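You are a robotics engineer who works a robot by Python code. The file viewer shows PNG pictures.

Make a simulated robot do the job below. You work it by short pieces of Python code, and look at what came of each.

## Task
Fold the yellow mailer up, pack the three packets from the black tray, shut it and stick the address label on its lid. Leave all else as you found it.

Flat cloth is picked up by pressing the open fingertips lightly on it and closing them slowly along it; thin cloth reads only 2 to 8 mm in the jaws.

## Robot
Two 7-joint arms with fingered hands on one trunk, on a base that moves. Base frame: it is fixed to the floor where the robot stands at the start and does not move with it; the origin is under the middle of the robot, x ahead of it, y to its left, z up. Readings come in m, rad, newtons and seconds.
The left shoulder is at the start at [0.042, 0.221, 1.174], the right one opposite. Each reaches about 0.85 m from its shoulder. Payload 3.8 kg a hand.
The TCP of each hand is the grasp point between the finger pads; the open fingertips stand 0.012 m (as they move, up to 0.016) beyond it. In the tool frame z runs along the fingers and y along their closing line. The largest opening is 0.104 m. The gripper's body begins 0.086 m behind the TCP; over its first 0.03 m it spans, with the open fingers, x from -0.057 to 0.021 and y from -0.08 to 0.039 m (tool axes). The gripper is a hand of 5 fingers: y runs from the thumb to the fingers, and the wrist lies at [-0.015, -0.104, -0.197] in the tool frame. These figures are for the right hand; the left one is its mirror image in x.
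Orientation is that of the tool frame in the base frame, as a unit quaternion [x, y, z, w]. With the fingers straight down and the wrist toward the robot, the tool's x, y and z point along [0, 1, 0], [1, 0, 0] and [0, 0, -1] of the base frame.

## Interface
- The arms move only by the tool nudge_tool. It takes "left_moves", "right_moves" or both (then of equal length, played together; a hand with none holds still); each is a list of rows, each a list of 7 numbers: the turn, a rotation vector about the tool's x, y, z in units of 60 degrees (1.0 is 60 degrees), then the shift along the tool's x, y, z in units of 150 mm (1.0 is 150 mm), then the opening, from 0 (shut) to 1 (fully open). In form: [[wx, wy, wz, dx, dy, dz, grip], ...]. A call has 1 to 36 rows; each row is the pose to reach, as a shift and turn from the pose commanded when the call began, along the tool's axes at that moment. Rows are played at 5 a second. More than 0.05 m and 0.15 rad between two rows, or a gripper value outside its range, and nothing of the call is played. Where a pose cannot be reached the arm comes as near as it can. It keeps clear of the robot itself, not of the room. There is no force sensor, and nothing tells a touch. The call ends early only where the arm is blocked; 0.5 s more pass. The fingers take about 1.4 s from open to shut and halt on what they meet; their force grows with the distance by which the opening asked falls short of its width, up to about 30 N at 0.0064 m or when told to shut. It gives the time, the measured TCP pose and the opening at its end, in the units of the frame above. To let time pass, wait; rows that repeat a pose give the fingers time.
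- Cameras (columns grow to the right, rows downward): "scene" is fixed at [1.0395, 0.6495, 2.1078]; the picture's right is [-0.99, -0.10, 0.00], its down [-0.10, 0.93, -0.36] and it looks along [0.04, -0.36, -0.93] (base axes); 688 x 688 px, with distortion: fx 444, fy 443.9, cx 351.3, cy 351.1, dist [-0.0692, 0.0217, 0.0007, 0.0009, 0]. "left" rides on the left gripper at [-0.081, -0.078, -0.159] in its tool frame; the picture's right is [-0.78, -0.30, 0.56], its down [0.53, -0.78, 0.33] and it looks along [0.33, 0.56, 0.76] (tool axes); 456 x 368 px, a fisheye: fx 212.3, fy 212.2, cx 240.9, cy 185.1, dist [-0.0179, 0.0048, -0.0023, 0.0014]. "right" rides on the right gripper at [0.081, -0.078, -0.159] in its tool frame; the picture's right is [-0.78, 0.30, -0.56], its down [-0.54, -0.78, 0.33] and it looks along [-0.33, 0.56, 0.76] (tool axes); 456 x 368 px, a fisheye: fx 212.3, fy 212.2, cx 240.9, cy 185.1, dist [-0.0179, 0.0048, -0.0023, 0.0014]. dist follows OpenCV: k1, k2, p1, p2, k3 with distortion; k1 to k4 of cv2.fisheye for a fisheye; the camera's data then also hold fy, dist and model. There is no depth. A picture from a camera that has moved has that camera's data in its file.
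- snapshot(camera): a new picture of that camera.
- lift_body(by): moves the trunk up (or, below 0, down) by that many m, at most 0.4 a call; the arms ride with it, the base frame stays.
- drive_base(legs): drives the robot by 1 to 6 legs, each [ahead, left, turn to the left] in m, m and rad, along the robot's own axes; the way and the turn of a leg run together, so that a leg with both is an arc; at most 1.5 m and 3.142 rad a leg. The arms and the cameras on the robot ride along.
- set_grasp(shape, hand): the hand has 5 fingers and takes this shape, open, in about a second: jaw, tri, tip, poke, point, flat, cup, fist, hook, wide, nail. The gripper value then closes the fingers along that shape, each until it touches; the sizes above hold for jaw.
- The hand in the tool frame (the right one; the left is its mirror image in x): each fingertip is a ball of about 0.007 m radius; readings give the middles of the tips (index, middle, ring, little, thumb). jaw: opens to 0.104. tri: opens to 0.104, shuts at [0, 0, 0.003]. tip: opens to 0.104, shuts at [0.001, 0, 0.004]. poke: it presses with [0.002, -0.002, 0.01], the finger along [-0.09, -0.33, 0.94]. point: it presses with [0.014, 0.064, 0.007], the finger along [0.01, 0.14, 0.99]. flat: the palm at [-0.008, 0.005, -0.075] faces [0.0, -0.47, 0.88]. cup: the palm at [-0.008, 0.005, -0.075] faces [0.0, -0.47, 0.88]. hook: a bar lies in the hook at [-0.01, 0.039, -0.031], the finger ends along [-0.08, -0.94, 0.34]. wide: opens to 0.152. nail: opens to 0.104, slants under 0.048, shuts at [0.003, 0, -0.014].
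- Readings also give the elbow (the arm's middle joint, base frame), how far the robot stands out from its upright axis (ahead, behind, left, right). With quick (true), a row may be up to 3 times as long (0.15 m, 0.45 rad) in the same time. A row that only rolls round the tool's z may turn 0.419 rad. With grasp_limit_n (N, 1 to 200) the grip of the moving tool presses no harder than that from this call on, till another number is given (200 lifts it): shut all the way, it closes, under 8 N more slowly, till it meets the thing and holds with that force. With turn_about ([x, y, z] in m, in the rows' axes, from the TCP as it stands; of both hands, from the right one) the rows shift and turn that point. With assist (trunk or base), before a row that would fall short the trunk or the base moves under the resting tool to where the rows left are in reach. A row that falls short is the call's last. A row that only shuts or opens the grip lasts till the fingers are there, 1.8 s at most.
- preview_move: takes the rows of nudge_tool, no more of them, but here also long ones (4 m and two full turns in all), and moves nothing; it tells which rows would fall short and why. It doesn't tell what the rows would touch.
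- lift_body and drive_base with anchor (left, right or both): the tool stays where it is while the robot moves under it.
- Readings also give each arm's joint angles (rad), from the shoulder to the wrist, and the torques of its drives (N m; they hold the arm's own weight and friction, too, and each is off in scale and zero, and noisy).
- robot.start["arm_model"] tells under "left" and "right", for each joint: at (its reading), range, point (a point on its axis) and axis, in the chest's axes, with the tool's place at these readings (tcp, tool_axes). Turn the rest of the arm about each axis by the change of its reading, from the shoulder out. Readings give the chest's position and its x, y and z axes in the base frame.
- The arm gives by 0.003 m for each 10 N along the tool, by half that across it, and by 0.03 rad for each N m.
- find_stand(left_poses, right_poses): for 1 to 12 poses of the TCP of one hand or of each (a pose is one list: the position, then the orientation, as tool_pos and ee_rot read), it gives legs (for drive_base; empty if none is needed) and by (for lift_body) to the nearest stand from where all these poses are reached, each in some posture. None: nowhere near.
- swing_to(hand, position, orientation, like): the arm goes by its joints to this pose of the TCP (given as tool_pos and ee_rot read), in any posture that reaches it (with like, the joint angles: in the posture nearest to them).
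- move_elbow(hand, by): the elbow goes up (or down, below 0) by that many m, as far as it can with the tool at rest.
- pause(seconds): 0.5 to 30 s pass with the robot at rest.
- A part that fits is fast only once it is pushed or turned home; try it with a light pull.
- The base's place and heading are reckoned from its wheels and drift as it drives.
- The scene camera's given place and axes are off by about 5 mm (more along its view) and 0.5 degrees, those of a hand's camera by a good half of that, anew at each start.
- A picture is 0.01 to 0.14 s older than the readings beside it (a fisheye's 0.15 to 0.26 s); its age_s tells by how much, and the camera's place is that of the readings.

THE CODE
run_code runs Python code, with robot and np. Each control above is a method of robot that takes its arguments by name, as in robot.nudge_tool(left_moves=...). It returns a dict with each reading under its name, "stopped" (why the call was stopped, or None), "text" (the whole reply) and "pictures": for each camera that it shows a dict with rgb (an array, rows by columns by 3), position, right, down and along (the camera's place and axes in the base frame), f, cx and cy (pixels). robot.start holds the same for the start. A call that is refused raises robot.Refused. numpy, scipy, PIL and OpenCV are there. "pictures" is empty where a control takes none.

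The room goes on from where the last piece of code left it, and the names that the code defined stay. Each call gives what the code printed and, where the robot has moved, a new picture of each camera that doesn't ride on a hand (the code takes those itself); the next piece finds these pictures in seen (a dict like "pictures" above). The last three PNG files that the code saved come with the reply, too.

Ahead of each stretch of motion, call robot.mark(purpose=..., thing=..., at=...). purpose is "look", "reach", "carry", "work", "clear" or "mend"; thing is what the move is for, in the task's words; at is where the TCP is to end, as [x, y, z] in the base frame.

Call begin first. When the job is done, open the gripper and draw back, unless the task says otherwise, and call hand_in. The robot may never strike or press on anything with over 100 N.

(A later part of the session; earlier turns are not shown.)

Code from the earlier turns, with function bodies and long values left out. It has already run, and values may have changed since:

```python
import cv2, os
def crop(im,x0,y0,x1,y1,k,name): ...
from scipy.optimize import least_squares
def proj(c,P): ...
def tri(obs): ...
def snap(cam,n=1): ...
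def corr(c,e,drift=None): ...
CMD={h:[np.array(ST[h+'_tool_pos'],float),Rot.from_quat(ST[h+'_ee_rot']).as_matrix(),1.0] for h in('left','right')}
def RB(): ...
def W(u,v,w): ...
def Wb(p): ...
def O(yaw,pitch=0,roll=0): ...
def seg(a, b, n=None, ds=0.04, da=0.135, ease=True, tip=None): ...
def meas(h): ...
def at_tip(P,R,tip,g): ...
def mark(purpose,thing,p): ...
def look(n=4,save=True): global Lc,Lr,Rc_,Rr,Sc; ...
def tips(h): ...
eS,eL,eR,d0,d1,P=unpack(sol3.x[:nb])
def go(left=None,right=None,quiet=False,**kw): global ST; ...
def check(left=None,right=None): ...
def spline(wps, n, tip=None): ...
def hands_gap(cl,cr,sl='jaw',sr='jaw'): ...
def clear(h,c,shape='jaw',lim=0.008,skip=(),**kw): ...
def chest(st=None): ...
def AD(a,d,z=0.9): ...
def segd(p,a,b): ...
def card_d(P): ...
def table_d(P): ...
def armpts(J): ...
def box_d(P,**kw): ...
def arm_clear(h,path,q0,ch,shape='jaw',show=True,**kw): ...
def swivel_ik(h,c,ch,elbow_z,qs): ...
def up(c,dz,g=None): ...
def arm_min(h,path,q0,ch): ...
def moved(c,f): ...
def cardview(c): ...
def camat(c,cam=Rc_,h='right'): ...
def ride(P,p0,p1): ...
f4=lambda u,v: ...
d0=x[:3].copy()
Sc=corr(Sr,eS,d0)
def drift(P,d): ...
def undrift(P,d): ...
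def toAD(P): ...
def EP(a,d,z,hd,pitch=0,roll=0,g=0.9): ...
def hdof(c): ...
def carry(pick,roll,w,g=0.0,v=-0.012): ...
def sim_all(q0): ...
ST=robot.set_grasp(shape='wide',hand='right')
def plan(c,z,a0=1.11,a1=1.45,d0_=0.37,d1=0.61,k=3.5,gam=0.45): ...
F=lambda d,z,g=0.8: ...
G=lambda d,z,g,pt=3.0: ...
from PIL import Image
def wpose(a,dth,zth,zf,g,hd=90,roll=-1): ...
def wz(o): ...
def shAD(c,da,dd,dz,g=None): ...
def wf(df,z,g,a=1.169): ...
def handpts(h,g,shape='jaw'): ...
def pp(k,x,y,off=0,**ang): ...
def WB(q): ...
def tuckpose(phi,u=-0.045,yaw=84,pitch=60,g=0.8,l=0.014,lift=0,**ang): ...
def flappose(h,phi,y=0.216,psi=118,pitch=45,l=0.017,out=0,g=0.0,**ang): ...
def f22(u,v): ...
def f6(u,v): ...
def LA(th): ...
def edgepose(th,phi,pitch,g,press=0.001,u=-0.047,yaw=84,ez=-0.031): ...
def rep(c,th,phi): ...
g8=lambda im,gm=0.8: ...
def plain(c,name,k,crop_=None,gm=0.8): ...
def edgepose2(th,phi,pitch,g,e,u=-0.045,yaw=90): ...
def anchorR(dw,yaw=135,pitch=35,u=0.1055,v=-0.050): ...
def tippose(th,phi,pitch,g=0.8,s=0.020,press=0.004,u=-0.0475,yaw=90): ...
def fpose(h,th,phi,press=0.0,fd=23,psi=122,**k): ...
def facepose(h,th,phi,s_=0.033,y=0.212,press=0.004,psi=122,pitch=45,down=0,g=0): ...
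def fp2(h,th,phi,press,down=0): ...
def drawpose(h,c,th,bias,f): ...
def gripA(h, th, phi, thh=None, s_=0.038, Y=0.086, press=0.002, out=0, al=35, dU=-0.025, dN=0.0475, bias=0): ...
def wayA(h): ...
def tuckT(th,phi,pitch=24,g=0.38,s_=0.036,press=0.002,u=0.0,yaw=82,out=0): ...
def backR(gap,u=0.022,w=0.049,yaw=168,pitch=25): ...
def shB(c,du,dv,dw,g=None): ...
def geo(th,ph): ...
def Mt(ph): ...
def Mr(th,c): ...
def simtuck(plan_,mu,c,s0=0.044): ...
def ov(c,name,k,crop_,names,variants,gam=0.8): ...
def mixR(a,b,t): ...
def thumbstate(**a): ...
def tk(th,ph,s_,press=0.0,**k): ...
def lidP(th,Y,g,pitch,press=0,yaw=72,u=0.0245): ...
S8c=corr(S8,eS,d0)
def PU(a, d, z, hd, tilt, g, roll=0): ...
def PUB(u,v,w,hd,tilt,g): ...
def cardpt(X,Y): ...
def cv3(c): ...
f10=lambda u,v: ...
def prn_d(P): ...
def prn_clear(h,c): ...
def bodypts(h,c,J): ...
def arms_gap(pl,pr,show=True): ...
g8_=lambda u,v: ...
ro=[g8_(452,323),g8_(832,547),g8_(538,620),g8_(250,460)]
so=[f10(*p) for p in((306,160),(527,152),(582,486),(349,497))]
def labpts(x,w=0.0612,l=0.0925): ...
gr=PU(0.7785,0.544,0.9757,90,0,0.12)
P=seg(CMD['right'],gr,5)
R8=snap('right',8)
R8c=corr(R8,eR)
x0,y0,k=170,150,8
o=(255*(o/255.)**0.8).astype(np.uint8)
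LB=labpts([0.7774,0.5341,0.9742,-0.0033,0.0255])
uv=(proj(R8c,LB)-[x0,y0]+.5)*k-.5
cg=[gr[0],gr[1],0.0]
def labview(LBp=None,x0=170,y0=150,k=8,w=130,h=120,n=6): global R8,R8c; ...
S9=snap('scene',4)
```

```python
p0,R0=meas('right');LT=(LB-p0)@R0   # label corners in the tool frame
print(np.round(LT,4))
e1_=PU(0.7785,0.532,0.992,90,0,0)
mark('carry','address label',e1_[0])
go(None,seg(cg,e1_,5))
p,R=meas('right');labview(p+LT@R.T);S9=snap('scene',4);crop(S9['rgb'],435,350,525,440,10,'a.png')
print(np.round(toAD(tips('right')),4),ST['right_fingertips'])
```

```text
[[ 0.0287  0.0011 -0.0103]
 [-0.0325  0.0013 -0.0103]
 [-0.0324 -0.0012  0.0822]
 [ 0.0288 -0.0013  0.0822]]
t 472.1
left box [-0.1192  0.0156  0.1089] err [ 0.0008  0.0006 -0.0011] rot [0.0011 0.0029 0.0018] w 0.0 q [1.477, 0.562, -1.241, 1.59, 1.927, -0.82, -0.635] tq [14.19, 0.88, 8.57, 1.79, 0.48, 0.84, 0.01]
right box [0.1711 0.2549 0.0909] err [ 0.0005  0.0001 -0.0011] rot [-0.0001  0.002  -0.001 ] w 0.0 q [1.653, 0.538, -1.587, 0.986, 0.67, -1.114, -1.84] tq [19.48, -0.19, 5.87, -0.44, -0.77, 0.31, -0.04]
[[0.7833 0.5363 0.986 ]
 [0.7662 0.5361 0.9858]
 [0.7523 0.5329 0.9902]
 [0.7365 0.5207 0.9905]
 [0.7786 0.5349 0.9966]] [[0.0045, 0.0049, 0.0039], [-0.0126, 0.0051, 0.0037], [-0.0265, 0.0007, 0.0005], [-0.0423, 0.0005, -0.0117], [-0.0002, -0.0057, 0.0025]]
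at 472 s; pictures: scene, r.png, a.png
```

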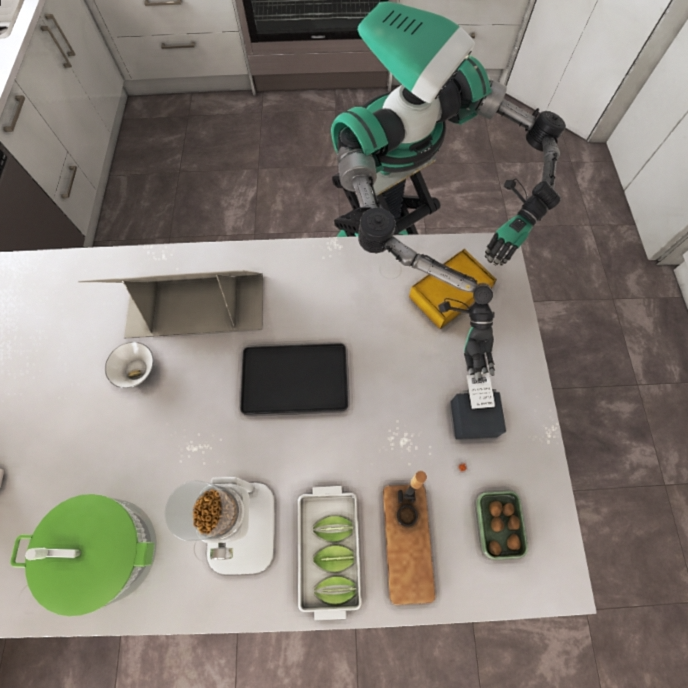

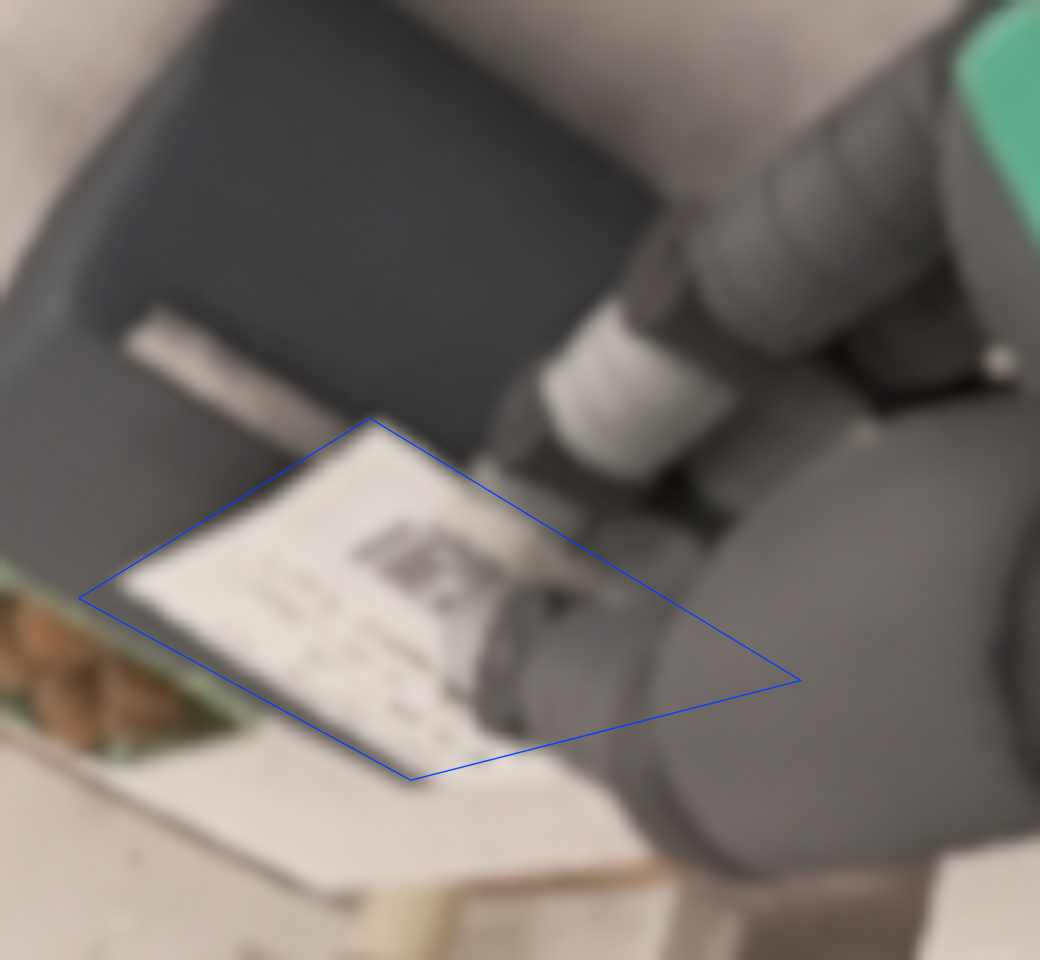

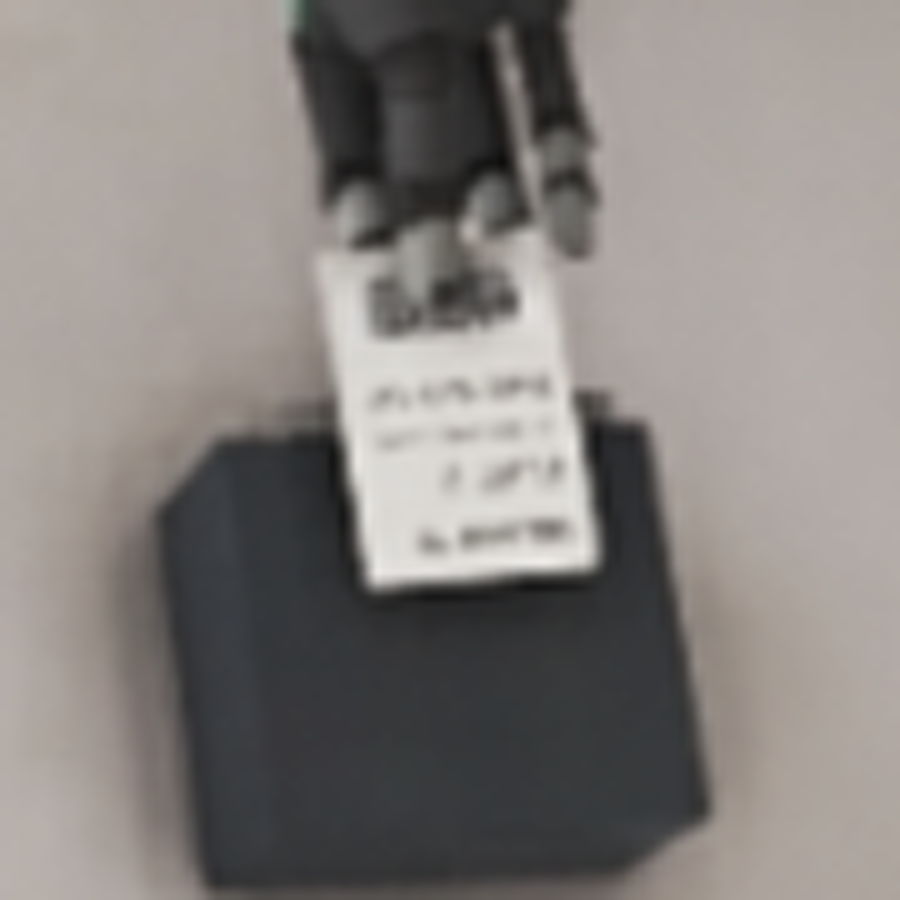

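```python
S9=snap('scene',8);S9c=corr(S9,eS,d0)
h8=lambda u,v: np.array([170+(u+.5)/8-.5,150+(v+.5)/8-.5]);h10=lambda u,v: np.array([435+(u+.5)/10-.5,350+(v+.5)/10-.5])
p,R=meas('right')
for a,b in(((377,415),(316,250)),((112,582),(367,594)),((422,790),(603,570))):
    P,e=tri([(R8c,h8(*a)),(S9c,h10(*b))]);print(np.round(toAD(P),4),np.round((P-p)@R,4),np.round(e,1))
look(6,False)
def lidov(c,name,k,crop_,extra=None):
    x0,y0,x1,y1=crop_;o=cv2.resize(c['rgb'][y0:y1,x0:x1],None,fx=k,fy=k,interpolation=cv2.INTER_CUBIC);o=(255*(o/255.)**0.8).astype(np.uint8)
    polys=[[W(-.098,-.066,.064),W(.098,-.066,.064),W(.098,.068,.064),W(-.098,.068,.064)],[W(-.1075,-.072,0),W(.1075,-.072,0),W(.1075,.07,0),W(-.1075,.07,0)]]+(extra or [])
    for Q,col in zip(polys,[(0,60,255),(0,160,0),(255,0,0),(255,0,255)]):
        Q=np.array(Q);Q=np.concatenate([np.linspace(a,b,9)[:-1] for a,b in zip(Q,np.roll(Q,-1,0))]);uv=(proj(c,Q)-[x0,y0]+.5)*k-.5
        cv2.polylines(o,[np.round(uv*8).astype(np.int32)],True,col,1,cv2.LINE_AA,3)
    Image.fromarray(o).save(name)
lidov(Lc,'l.png',5,(200,100,380,290));lidov(Sc,'a.png',9,(400,235,505,335))
```

```text
[0.807  0.5224 0.9887] [ 0.0283  0.0022 -0.0099] [0.4 0.1]
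[0.8046 0.6163 0.9863] [0.0257 0.0044 0.0839] [0.8 0.4]
[0.7443 0.6141 0.9927] [-0.0345 -0.0019  0.0817] [0.2 0.1]
at 472 s; pictures: l.png, a.png
```

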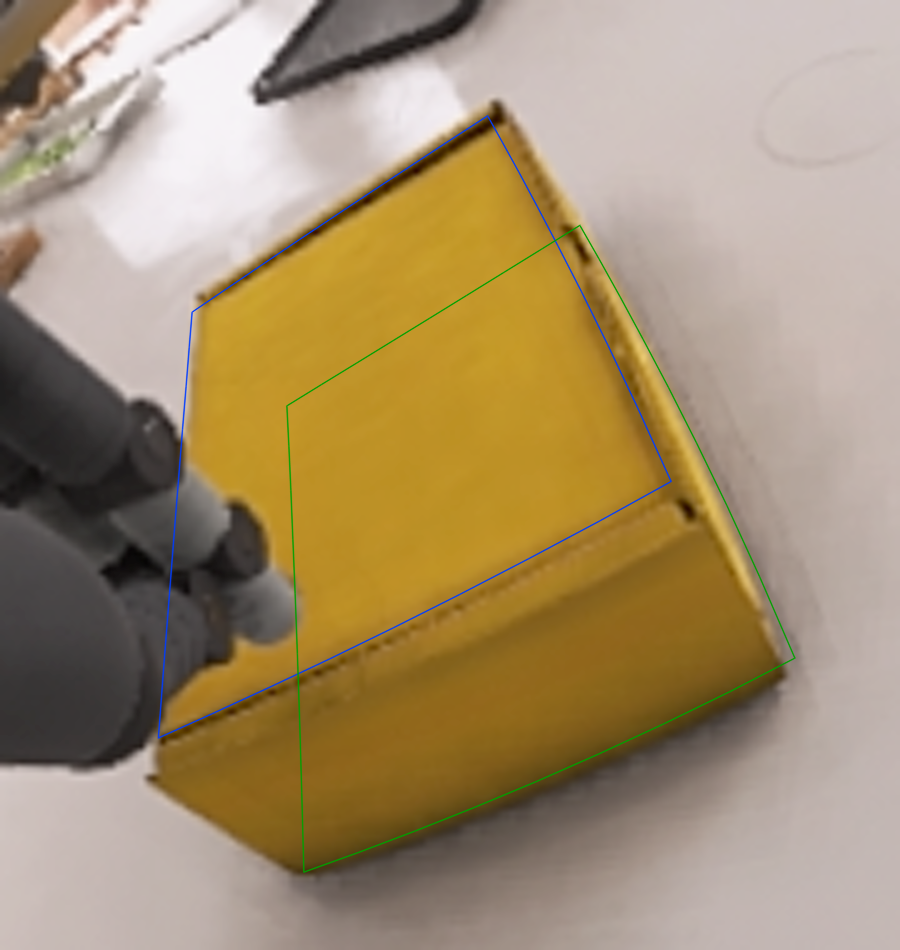

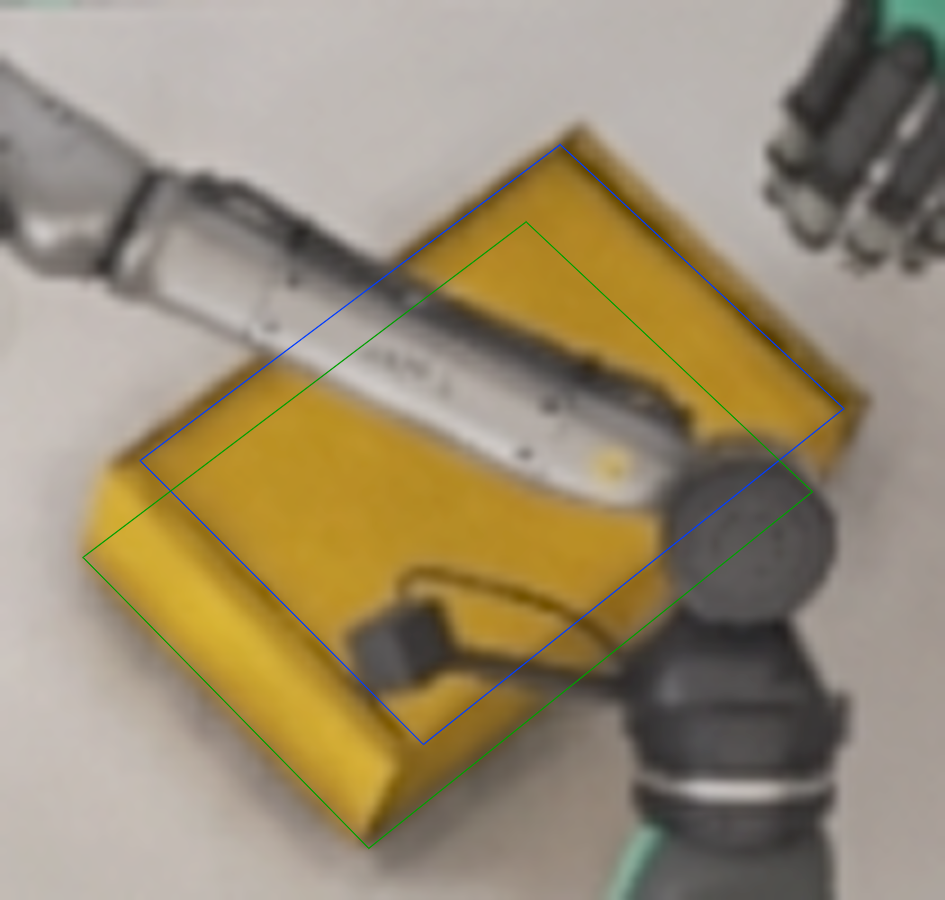

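```python
Ff=np.array([-0.0044,0.0012,0.083]);zl_=np.array([-0.0026,0.0022,0.094]);zl_/=np.linalg.norm(zl_);xl_=np.array([0.0602,0.0055,0.0022]);xl_-=zl_*(xl_@zl_);xl_/=np.linalg.norm(xl_);RL=np.c_[xl_,np.cross(zl_,xl_),zl_]
LT=np.array([Ff+i*0.0306*xl_-j*0.0925*zl_ for i,j in((1,1),(-1,1),(-1,0),(1,0))])
def labP(u,v,w,t,g=0):
    t=np.radians(t);z=np.array([0,np.cos(t),-np.sin(t)]);x=np.array([1.,0,0]);R=RB()@np.c_[x,np.cross(z,x),z]@RL.T
    return at_tip(W(u,v,w),R,Ff,g)
UL=0.019;VF=0.047
hv=labP(UL,VF,0.064+0.012,28)
c0=CMD['right']
k1=[AD(0.78,0.48,1.025),mixR(c0,hv,0.12),0];k2=[AD(0.80,0.35,1.055),mixR(c0,hv,0.6),0];k3=shB(hv,0.006,0.015,0.02)
P=spline([c0,k1,k2,k3,hv],None);P=spline([c0,k1,k2,k3,hv],len(P)+2)
for c in P:
    Q=c[0]+LT@c[1].T;print(np.round(toAD(c[0]),3),'label z min %.3f'%Q[:,2].min(),'prn %.0f'%(prn_d(Q).min()*1000),clear('right',c,lim=0.03))
print(arms_gap([CMD['left']],P));arm_clear('right',P,ST['right_joint angles'],chest());ok=check(None,P);print(ok)
```

```text
[0.778 0.518 1.003] label z min 0.998 prn 19 []
[0.779 0.492 1.02 ] label z min 1.013 prn 34 []
[0.781 0.462 1.031] label z min 1.022 prn 44 []
[0.785 0.433 1.041] label z min 1.028 prn 63 []
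[0.79  0.402 1.049] label z min 1.032 prn 87 []
[0.796 0.372 1.054] label z min 1.033 prn 115 []
[0.802 0.341 1.055] label z min 1.030 prn 143 []
[0.808 0.31  1.053] label z min 1.024 prn 172 []
[0.815 0.279 1.048] label z min 1.016 prn 202 []
[0.822 0.249 1.041] label z min 1.004 prn 232 []
[0.828 0.224 1.025] label z min 0.987 prn 258 []
[0.83  0.218 1.015] label z min 0.976 prn 265 ['middle-front(in) 24', 'ring-front(in) 29', 'middle-lid(out) 26', 'middle-tuck(out) 26']
['middle-wrist 94', 'middle-wrist 85', 'middle-wrist 80', 'middle-wrist 82', 'middle-wrist 91', 'middle-palm 99', 'middle-palm 93', 'middle-little 93', 'middle-little 90', 'middle-little 88', 'index-little 94', 'index-little 94']
{'arm-table': '148 wrist@0', 'arm-card': '148 elbow@11', 'hand-card': '408 cam@11', 'arm-box': '86 wrist@0', 'hand-box': '25 middle@11'} Jmargin 0.23 J4@11 err 0.0000 elbow end [1.21 0.12 1.15] q [ 1.79  1.16 -1.46  2.29  1.26 -1.53 -2.12]
True
at 472 s; pictures: scene
```

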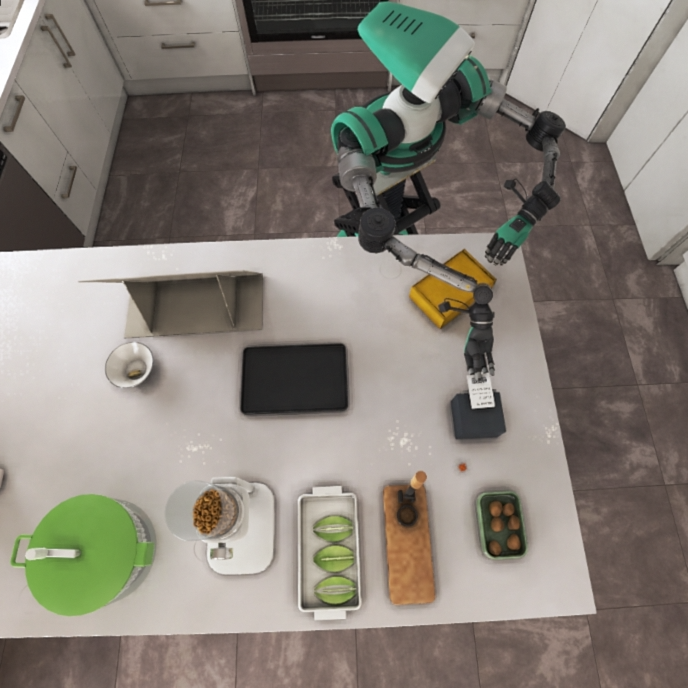

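```python
mark('carry','address label',hv[0])
go(None,P)
look(6,False);p,R=meas('right');Q=p+LT@R.T;print(np.round(Wb(Q),4))
tgt=[W(UL+i*0.0306,VF-j*0.0925,0.064) for i,j in((1,1),(-1,1),(-1,0),(1,0))]
lidov(Lc,'l.png',5,(180,80,380,270),[Q,tgt]);lidov(Sc,'a.png',9,(400,235,505,335),[Q,tgt]);lidov(Rc_,'r.png',5,(130,100,330,290),[Q,tgt])
```

```text
t 474.9
left box [-0.1192  0.0156  0.1088] err [ 0.0008  0.0006 -0.0012] rot [-0.0015  0.0038  0.0012] w 0.0 q [1.485, 0.564, -1.239, 1.593, 1.925, -0.822, -0.627] tq [15.05, 1.0, 8.33, 2.19, 0.51, 0.84, 0.04]
right box [ 0.0204 -0.025   0.1143] err [-0.0007  0.0016 -0.0002] rot [ 0.0016 -0.0046 -0.0048] w 0.0 q [1.803, 1.155, -1.463, 2.286, 1.267, -1.538, -2.11] tq [10.75, -0.44, 6.84, -1.13, -0.37, 0.15, -0.09]
[[ 0.0488 -0.0332  0.1193]
 [-0.0124 -0.0329  0.119 ]
 [-0.0118  0.0488  0.0757]
 [ 0.0494  0.0486  0.076 ]]
at 475 s; pictures: scene, l.png, a.png, r.png
```

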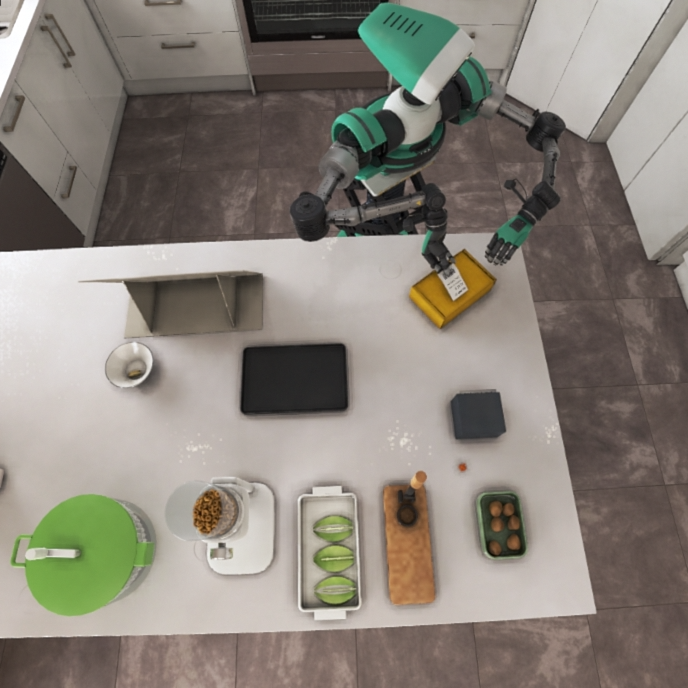

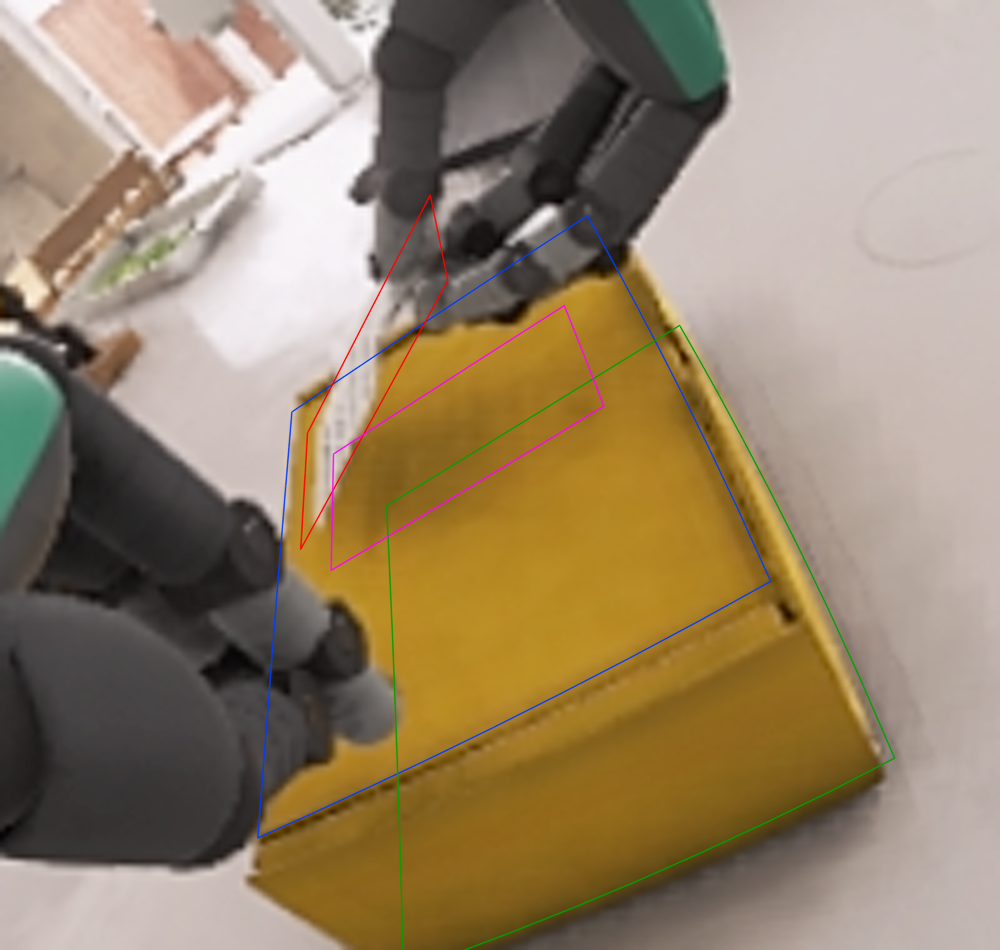

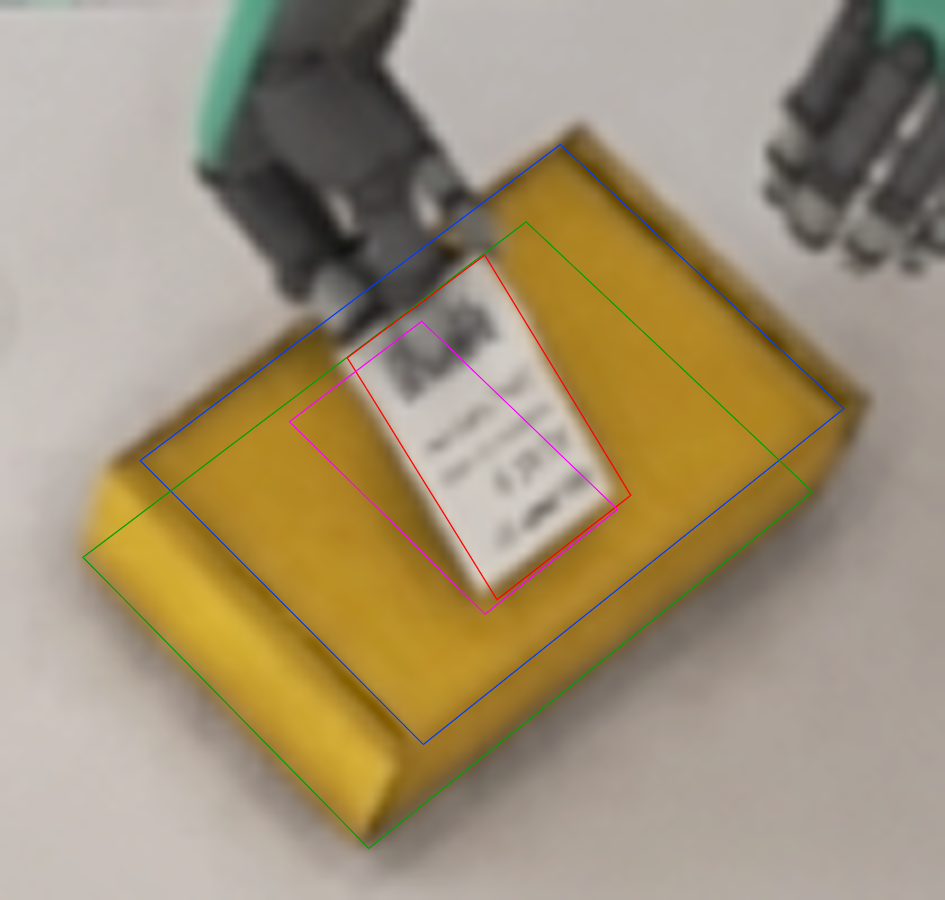

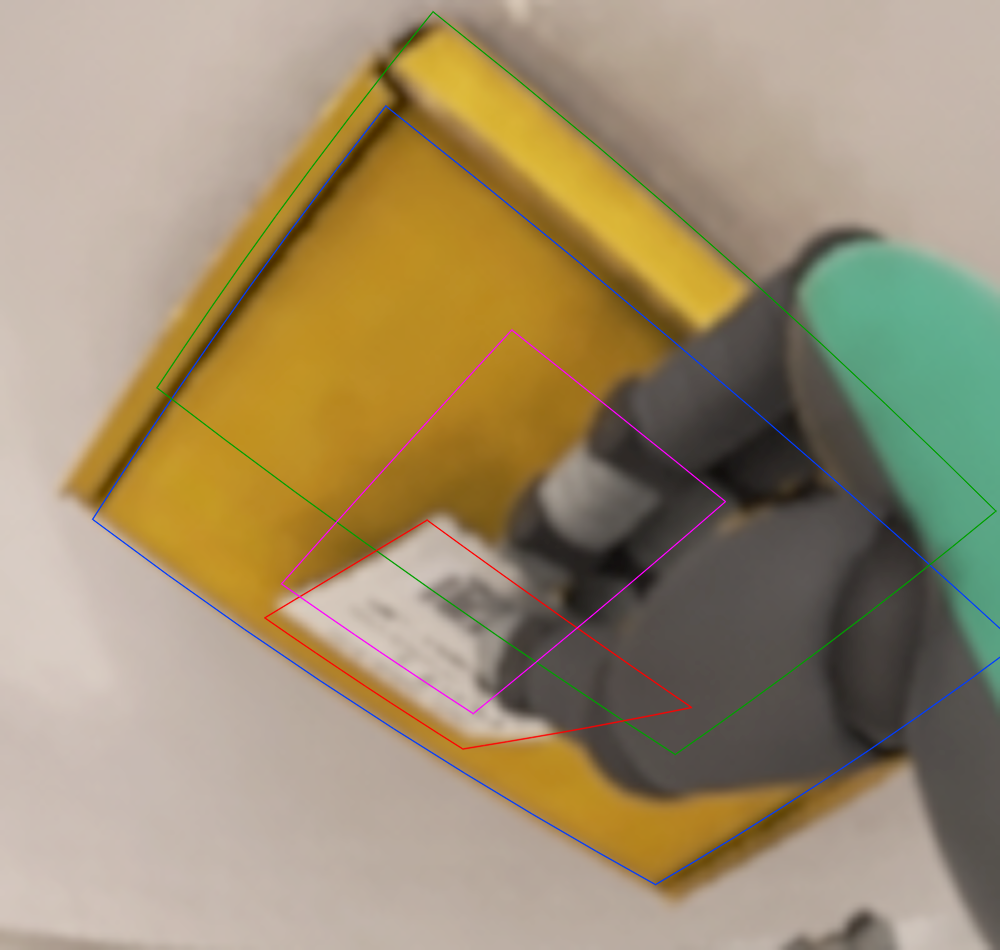

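```python
cv_=lambda x0,y0,k:(lambda u,v:np.array([x0+(u+.5)/k-.5,y0+(v+.5)/k-.5]))
fl,fs9,fr=cv_(180,80,5),cv_(400,235,9),cv_(130,100,5)
for nm,ob in(('far-left',[(Lc,fl(320,528)),(Sc,fs9(620,487)),(Rc_,fr(478,742))]),('far-right',[(Sc,fs9(482,600)),(Rc_,fr(275,600))]),('near-right',[(Sc,fs9(335,352)),(Rc_,fr(443,513))])):
    P_,e=tri(ob);print(nm,np.round(Wb(P_),4),np.round(e,1))
print(np.round(Wb(tips('right')),4));print(ST['left_fingertips'],np.round(Wb(tips('left')),4))
dn=labP(UL,VF,0.064+0.001,28)
for yaw,pt in((5,25),(0,15),(0,8),(-10,8)):
    c=at_tip(W(UL-0.002,0.032,0.064+0.0075),O(yaw,pt),np.array([0,-0.008,0.003]),0)
    print(yaw,pt,np.round(Wb(c[0]+np.array(ST['left_fingertips'])@c[1].T),3).tolist(),arms_gap(seg(CMD['left'],c,6),[dn])[-1],hands_gap(c,dn))
```

```text
far-left [-0.0111  0.0426  0.0769] [1.6 0.8 1. ]
far-right [0.0502 0.045  0.072 ] [0.3 0.6]
near-right [ 0.0489 -0.0368  0.1192] [0.5 1.6]
[[ 0.0255 -0.0236  0.1086]
 [ 0.0095 -0.0237  0.1069]
 [-0.0059 -0.0252  0.1109]
 [-0.022  -0.0362  0.115 ]
 [ 0.0198 -0.0202  0.1182]]
[[-0.0061, -0.0023, 0.0017], [0.0102, 0.0049, 0.0043], [0.0279, 0.004, 0.0], [0.0418, 0.0052, -0.0114], [0.0012, 0.0047, -0.0011]] [[-0.1201  0.0094  0.1063]
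 [-0.1139  0.0263  0.1069]
 [-0.1181  0.0437  0.1104]
 [-0.123   0.0572  0.1213]
 [-0.1156  0.0171  0.1118]]
5 25 [[0.022, 0.026, 0.075], [0.028, 0.043, 0.076], [0.024, 0.061, 0.079], [0.019, 0.074, 0.09], [0.027, 0.034, 0.081]] index-thumb 32 index-thumb 32
0 15 [[0.022, 0.026, 0.074], [0.03, 0.042, 0.074], [0.028, 0.06, 0.078], [0.026, 0.074, 0.089], [0.028, 0.033, 0.079]] index-thumb 31 index-thumb 31
0 8 [[0.022, 0.026, 0.074], [0.03, 0.042, 0.072], [0.028, 0.06, 0.076], [0.028, 0.074, 0.088], [0.029, 0.033, 0.077]] index-thumb 32 index-thumb 32
-10 8 [[0.021, 0.025, 0.074], [0.032, 0.04, 0.072], [0.033, 0.057, 0.076], [0.035, 0.071, 0.088], [0.029, 0.031, 0.077]] index-thumb 29 index-thumb 29
at 475 s; pictures: none, as the robot has not moved
```

```python
IDX=np.array(ST['left_fingertips'][0])
def presP(u,v,h,yaw=3,pitch=20): return at_tip(W(u,v,0.064+0.007+h),O(yaw,pitch),IDX,0)
dn=shB(hv,0,0.001,-0.0155)
pa=presP(UL-0.03,0.033,0.03);pb=presP(UL-0.003,0.035,0.016);pc=presP(UL,0.035,0.003);pd=presP(UL,0.035,-0.003)
PL=spline([CMD['left'],pa,pb,pc],7)+[presP(UL,0.035,-0.001),pd,pd]
PR=seg(CMD['right'],dn,5)
print(clear('right',dn,lim=0.02),arms_gap(PL,PR),check(PL,PR))
mark('work','address label',pd[0])
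go(PL,PR)
look(6,False);p,R=meas('right');Q=p+LT@R.T
lidov(Lc,'l.png',4,(130,100,380,350),[tgt]);lidov(Sc,'a.png',9,(400,235,505,335),[tgt]);lidov(Rc_,'r.png',5,(130,100,330,290),[tgt])
print(np.round(Wb(tips('left')),4),ST['left_fingertips'],ST['right_fingertips'])
```

```text
['middle-front(in) 9', 'ring-front(in) 14', 'middle-lid(out) 10', 'ring-lid(out) 15', 'middle-tuck(out) 10', 'ring-tuck(out) 15'] ['index-little 85', 'index-little 70', 'index-ring 55', 'index-ring 47', 'index-middle 43', 'index-thumb 40', 'index-thumb 40', 'index-thumb 39', 'index-thumb 39', 'index-thumb 39'] True
t 477.0
left box [0.0195 0.0403 0.0773] err [-0.0008 -0.0008  0.0069] rot [ 0.0026 -0.006   0.0032] w 0.0 q [1.539, 0.035, -1.312, 1.026, 1.868, -0.841, -0.71] tq [12.28, -0.28, 3.66, 1.91, -0.31, -0.12, -0.06]
right box [ 0.0201 -0.0248  0.098 ] err [-0.0011  0.0008 -0.001 ] rot [ 0.0001 -0.0034 -0.0019] w 0.0 q [1.766, 1.161, -1.489, 2.286, 1.222, -1.503, -2.105] tq [10.99, -0.78, 7.3, -0.02, -0.55, 0.12, 0.03]
[[0.0183 0.0342 0.0749]
 [0.0237 0.0521 0.0745]
 [0.0217 0.0684 0.0788]
 [0.0181 0.0821 0.0899]
 [0.0234 0.0417 0.08  ]] [[-0.0061, -0.0023, 0.0017], [0.0115, 0.0036, 0.0044], [0.0279, 0.004, 0.0], [0.0418, 0.0052, -0.0114], [0.0012, 0.0047, -0.0011]] [[0.0045, 0.0049, 0.0039], [-0.0116, 0.005, 0.0041], [-0.0265, 0.0007, 0.0005], [-0.0423, 0.0005, -0.0117], [-0.0002, -0.0057, 0.0025]]
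at 477 s; pictures: scene, l.png, a.png, r.png
```

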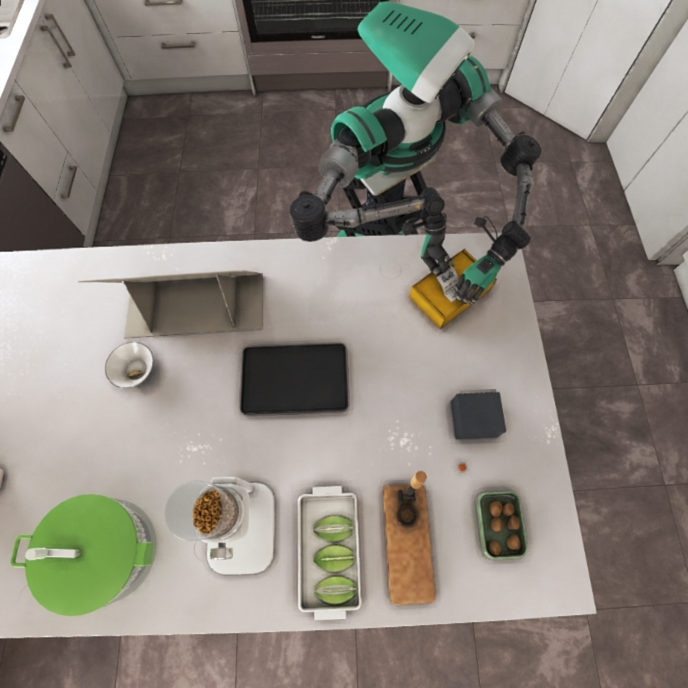

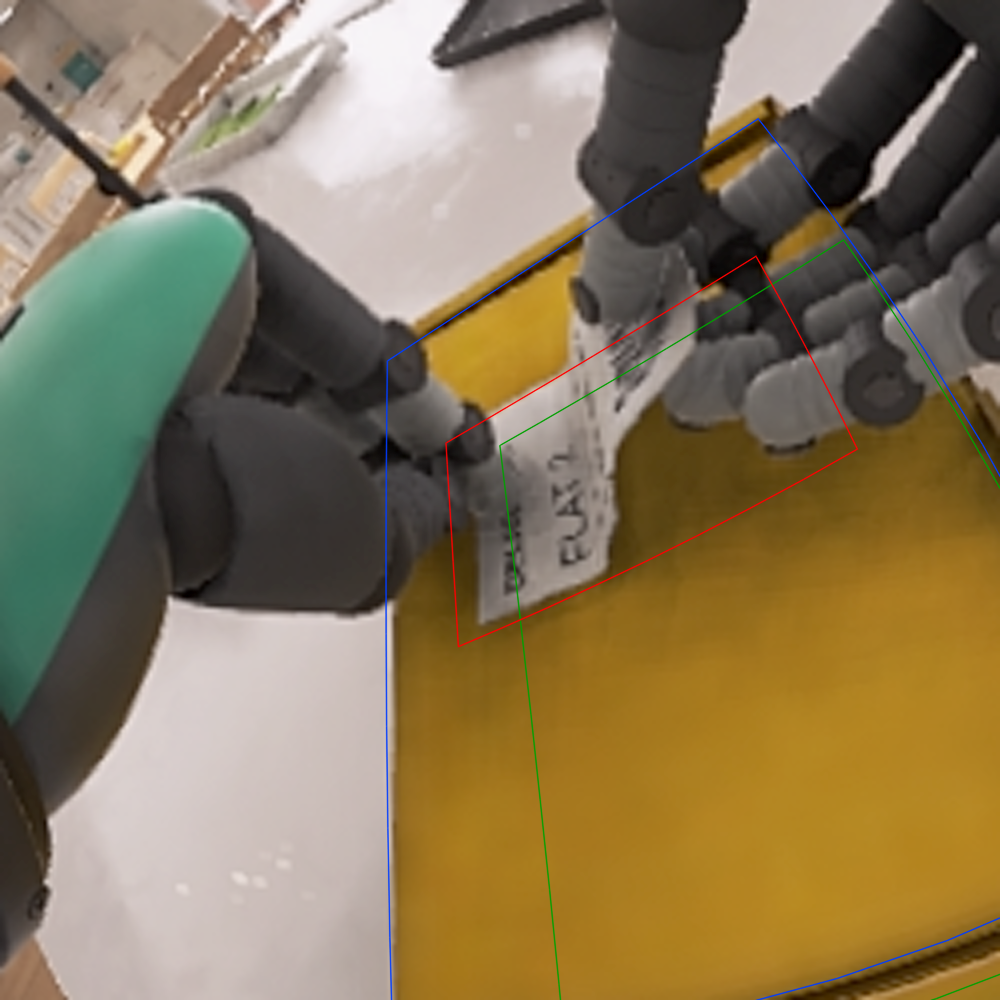

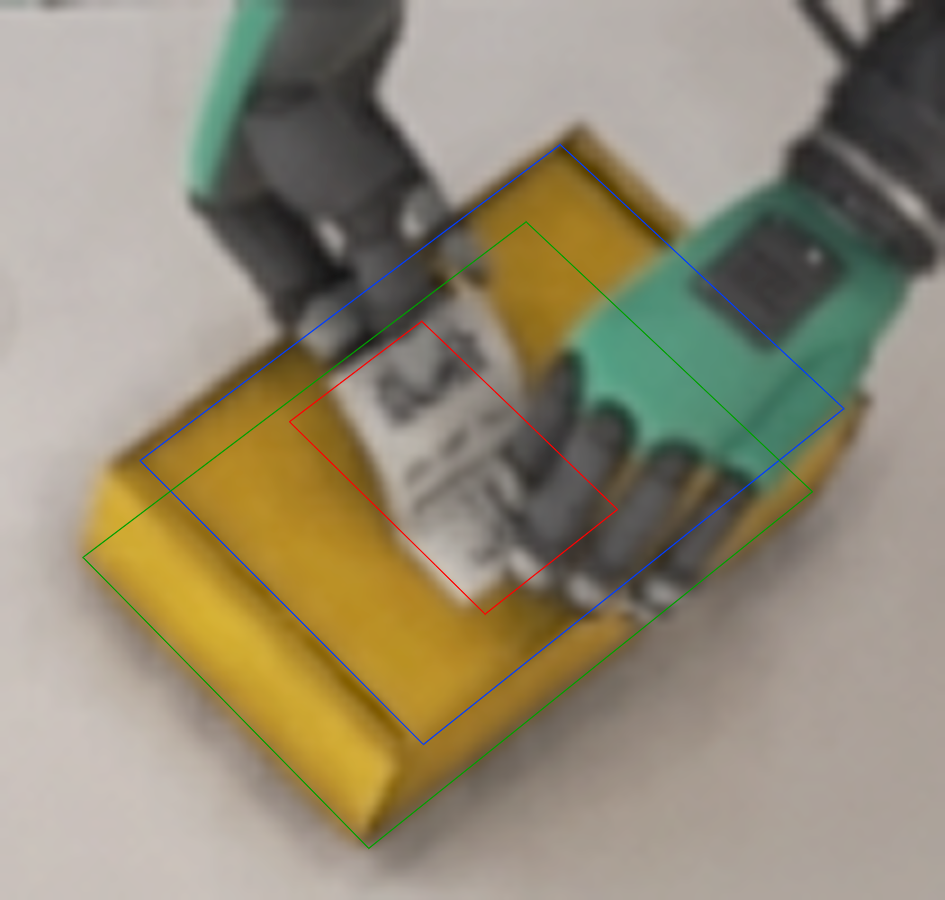

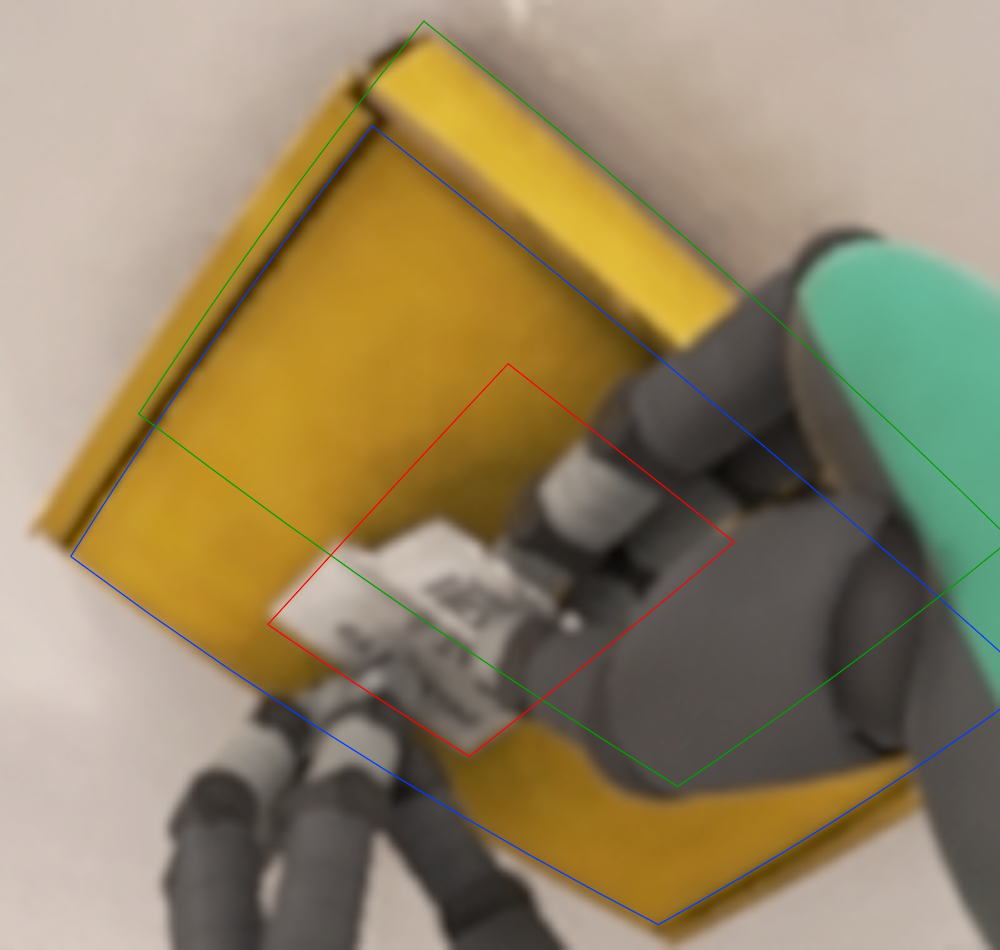

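```python
c0=CMD['right']
r1=shB(c0,0,0,0.003,0.07);r2=shB(c0,0,-0.005,0.007,0.13);r3=shB(c0,0.002,-0.018,0.009,0.15);r4=shB(c0,0.012,-0.035,0.013,0.15);r5=shB(c0,0.045,-0.045,0.025,0.2);r6=shB(c0,0.09,-0.047,0.04,0.3);r7=shB(c0,0.125,-0.047,0.05,0.4);r8=shB(c0,0.135,-0.047,0.053,0.42)
PR=[r1,r2,r3,r4,r5,r6,r7,r8]
for c in PR: print(clear('right',c,lim=0.015))
arm_clear('right',PR,ST['right_joint angles'],chest());ok=check(None,PR);print(ok)
```

```text
['middle-front(out) 7', 'ring-front(out) 12', 'middle-lid(out) 9', 'ring-lid(out) 13', 'middle-tuck(out) 9', 'ring-tuck(out) 13']
['middle-front(out) 10', 'ring-front(in) 14', 'middle-lid(out) 11', 'ring-lid(out) 14', 'middle-tuck(out) 11', 'ring-tuck(in) 14']
['middle-front(in) 11', 'ring-front(in) 14', 'middle-lid(out) 12', 'middle-tuck(out) 12']
[]
[]
[]
[]
[]
{'arm-table': '181 elbow@7', 'arm-card': '135 elbow@4', 'hand-card': '273 cam@7', 'arm-box': '171 wrist@0', 'hand-box': '8 middle@0'} Jmargin 0.08 J4@4 err 0.0000 elbow end [1.32 0.03 1.15] q [ 1.86  1.64 -1.38  2.32  1.45 -1.48 -2.56]
True
at 477 s; pictures: scene
```

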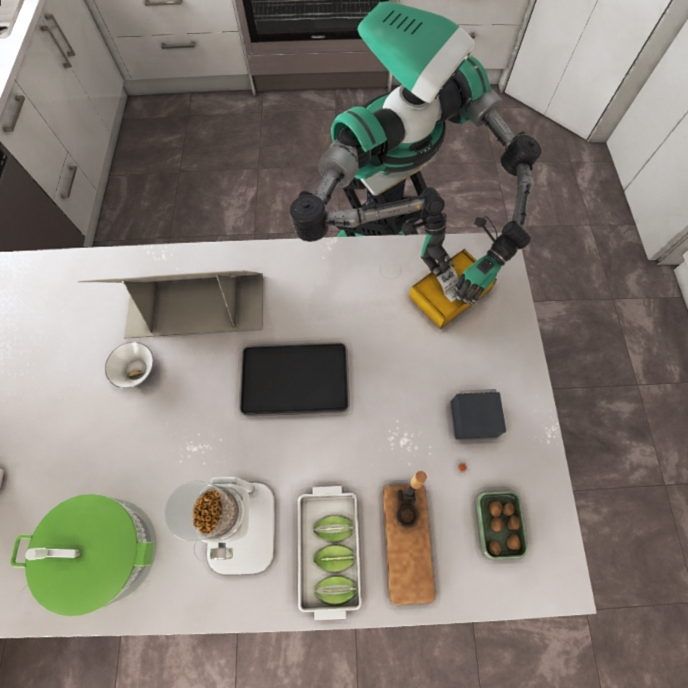

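```python
mark('clear','address label',r5[0])
go(None,[r1,r2,r3,r4,shB(c0,0.02,-0.041,0.017,0.17)])
look(6,False)
lidov(Lc,'l.png',4,(130,100,380,350),[tgt]);lidov(Sc,'a.png',9,(400,235,505,335),[tgt]);lidov(Rc_,'r.png',5,(130,100,330,290),[tgt])
print(np.round(Wb(tips('left')),4),np.round(Wb(tips('right')),4))
```

```text
t 479.2
left box [0.0201 0.0403 0.0771] err [-0.0001 -0.0009  0.0067] rot [ 0.0052 -0.007   0.0036] w 0.0 q [1.538, 0.035, -1.312, 1.028, 1.866, -0.838, -0.71] tq [12.58, 0.12, 3.87, 1.38, -0.13, -0.38, 0.06]
right box [ 0.0409 -0.0658  0.1157] err [-0.0002  0.0008 -0.0003] rot [ 0.0006 -0.0024 -0.0035] w 0.0262 q [1.791, 1.316, -1.431, 2.424, 1.297, -1.536, -2.133] tq [8.78, -0.33, 6.08, -0.72, -0.45, 0.2, -0.05]
[[0.0189 0.0341 0.0747]
 [0.0244 0.052  0.0743]
 [0.0223 0.0683 0.0786]
 [0.0187 0.082  0.0898]
 [0.0241 0.0417 0.0798]] [[ 0.0489 -0.071   0.097 ]
 [ 0.0319 -0.0716  0.0946]
 [ 0.0163 -0.0753  0.0942]
 [-0.0012 -0.0874  0.0972]
 [ 0.0391 -0.0541  0.1331]]
at 479 s; pictures: scene, l.png, a.png, r.png
```

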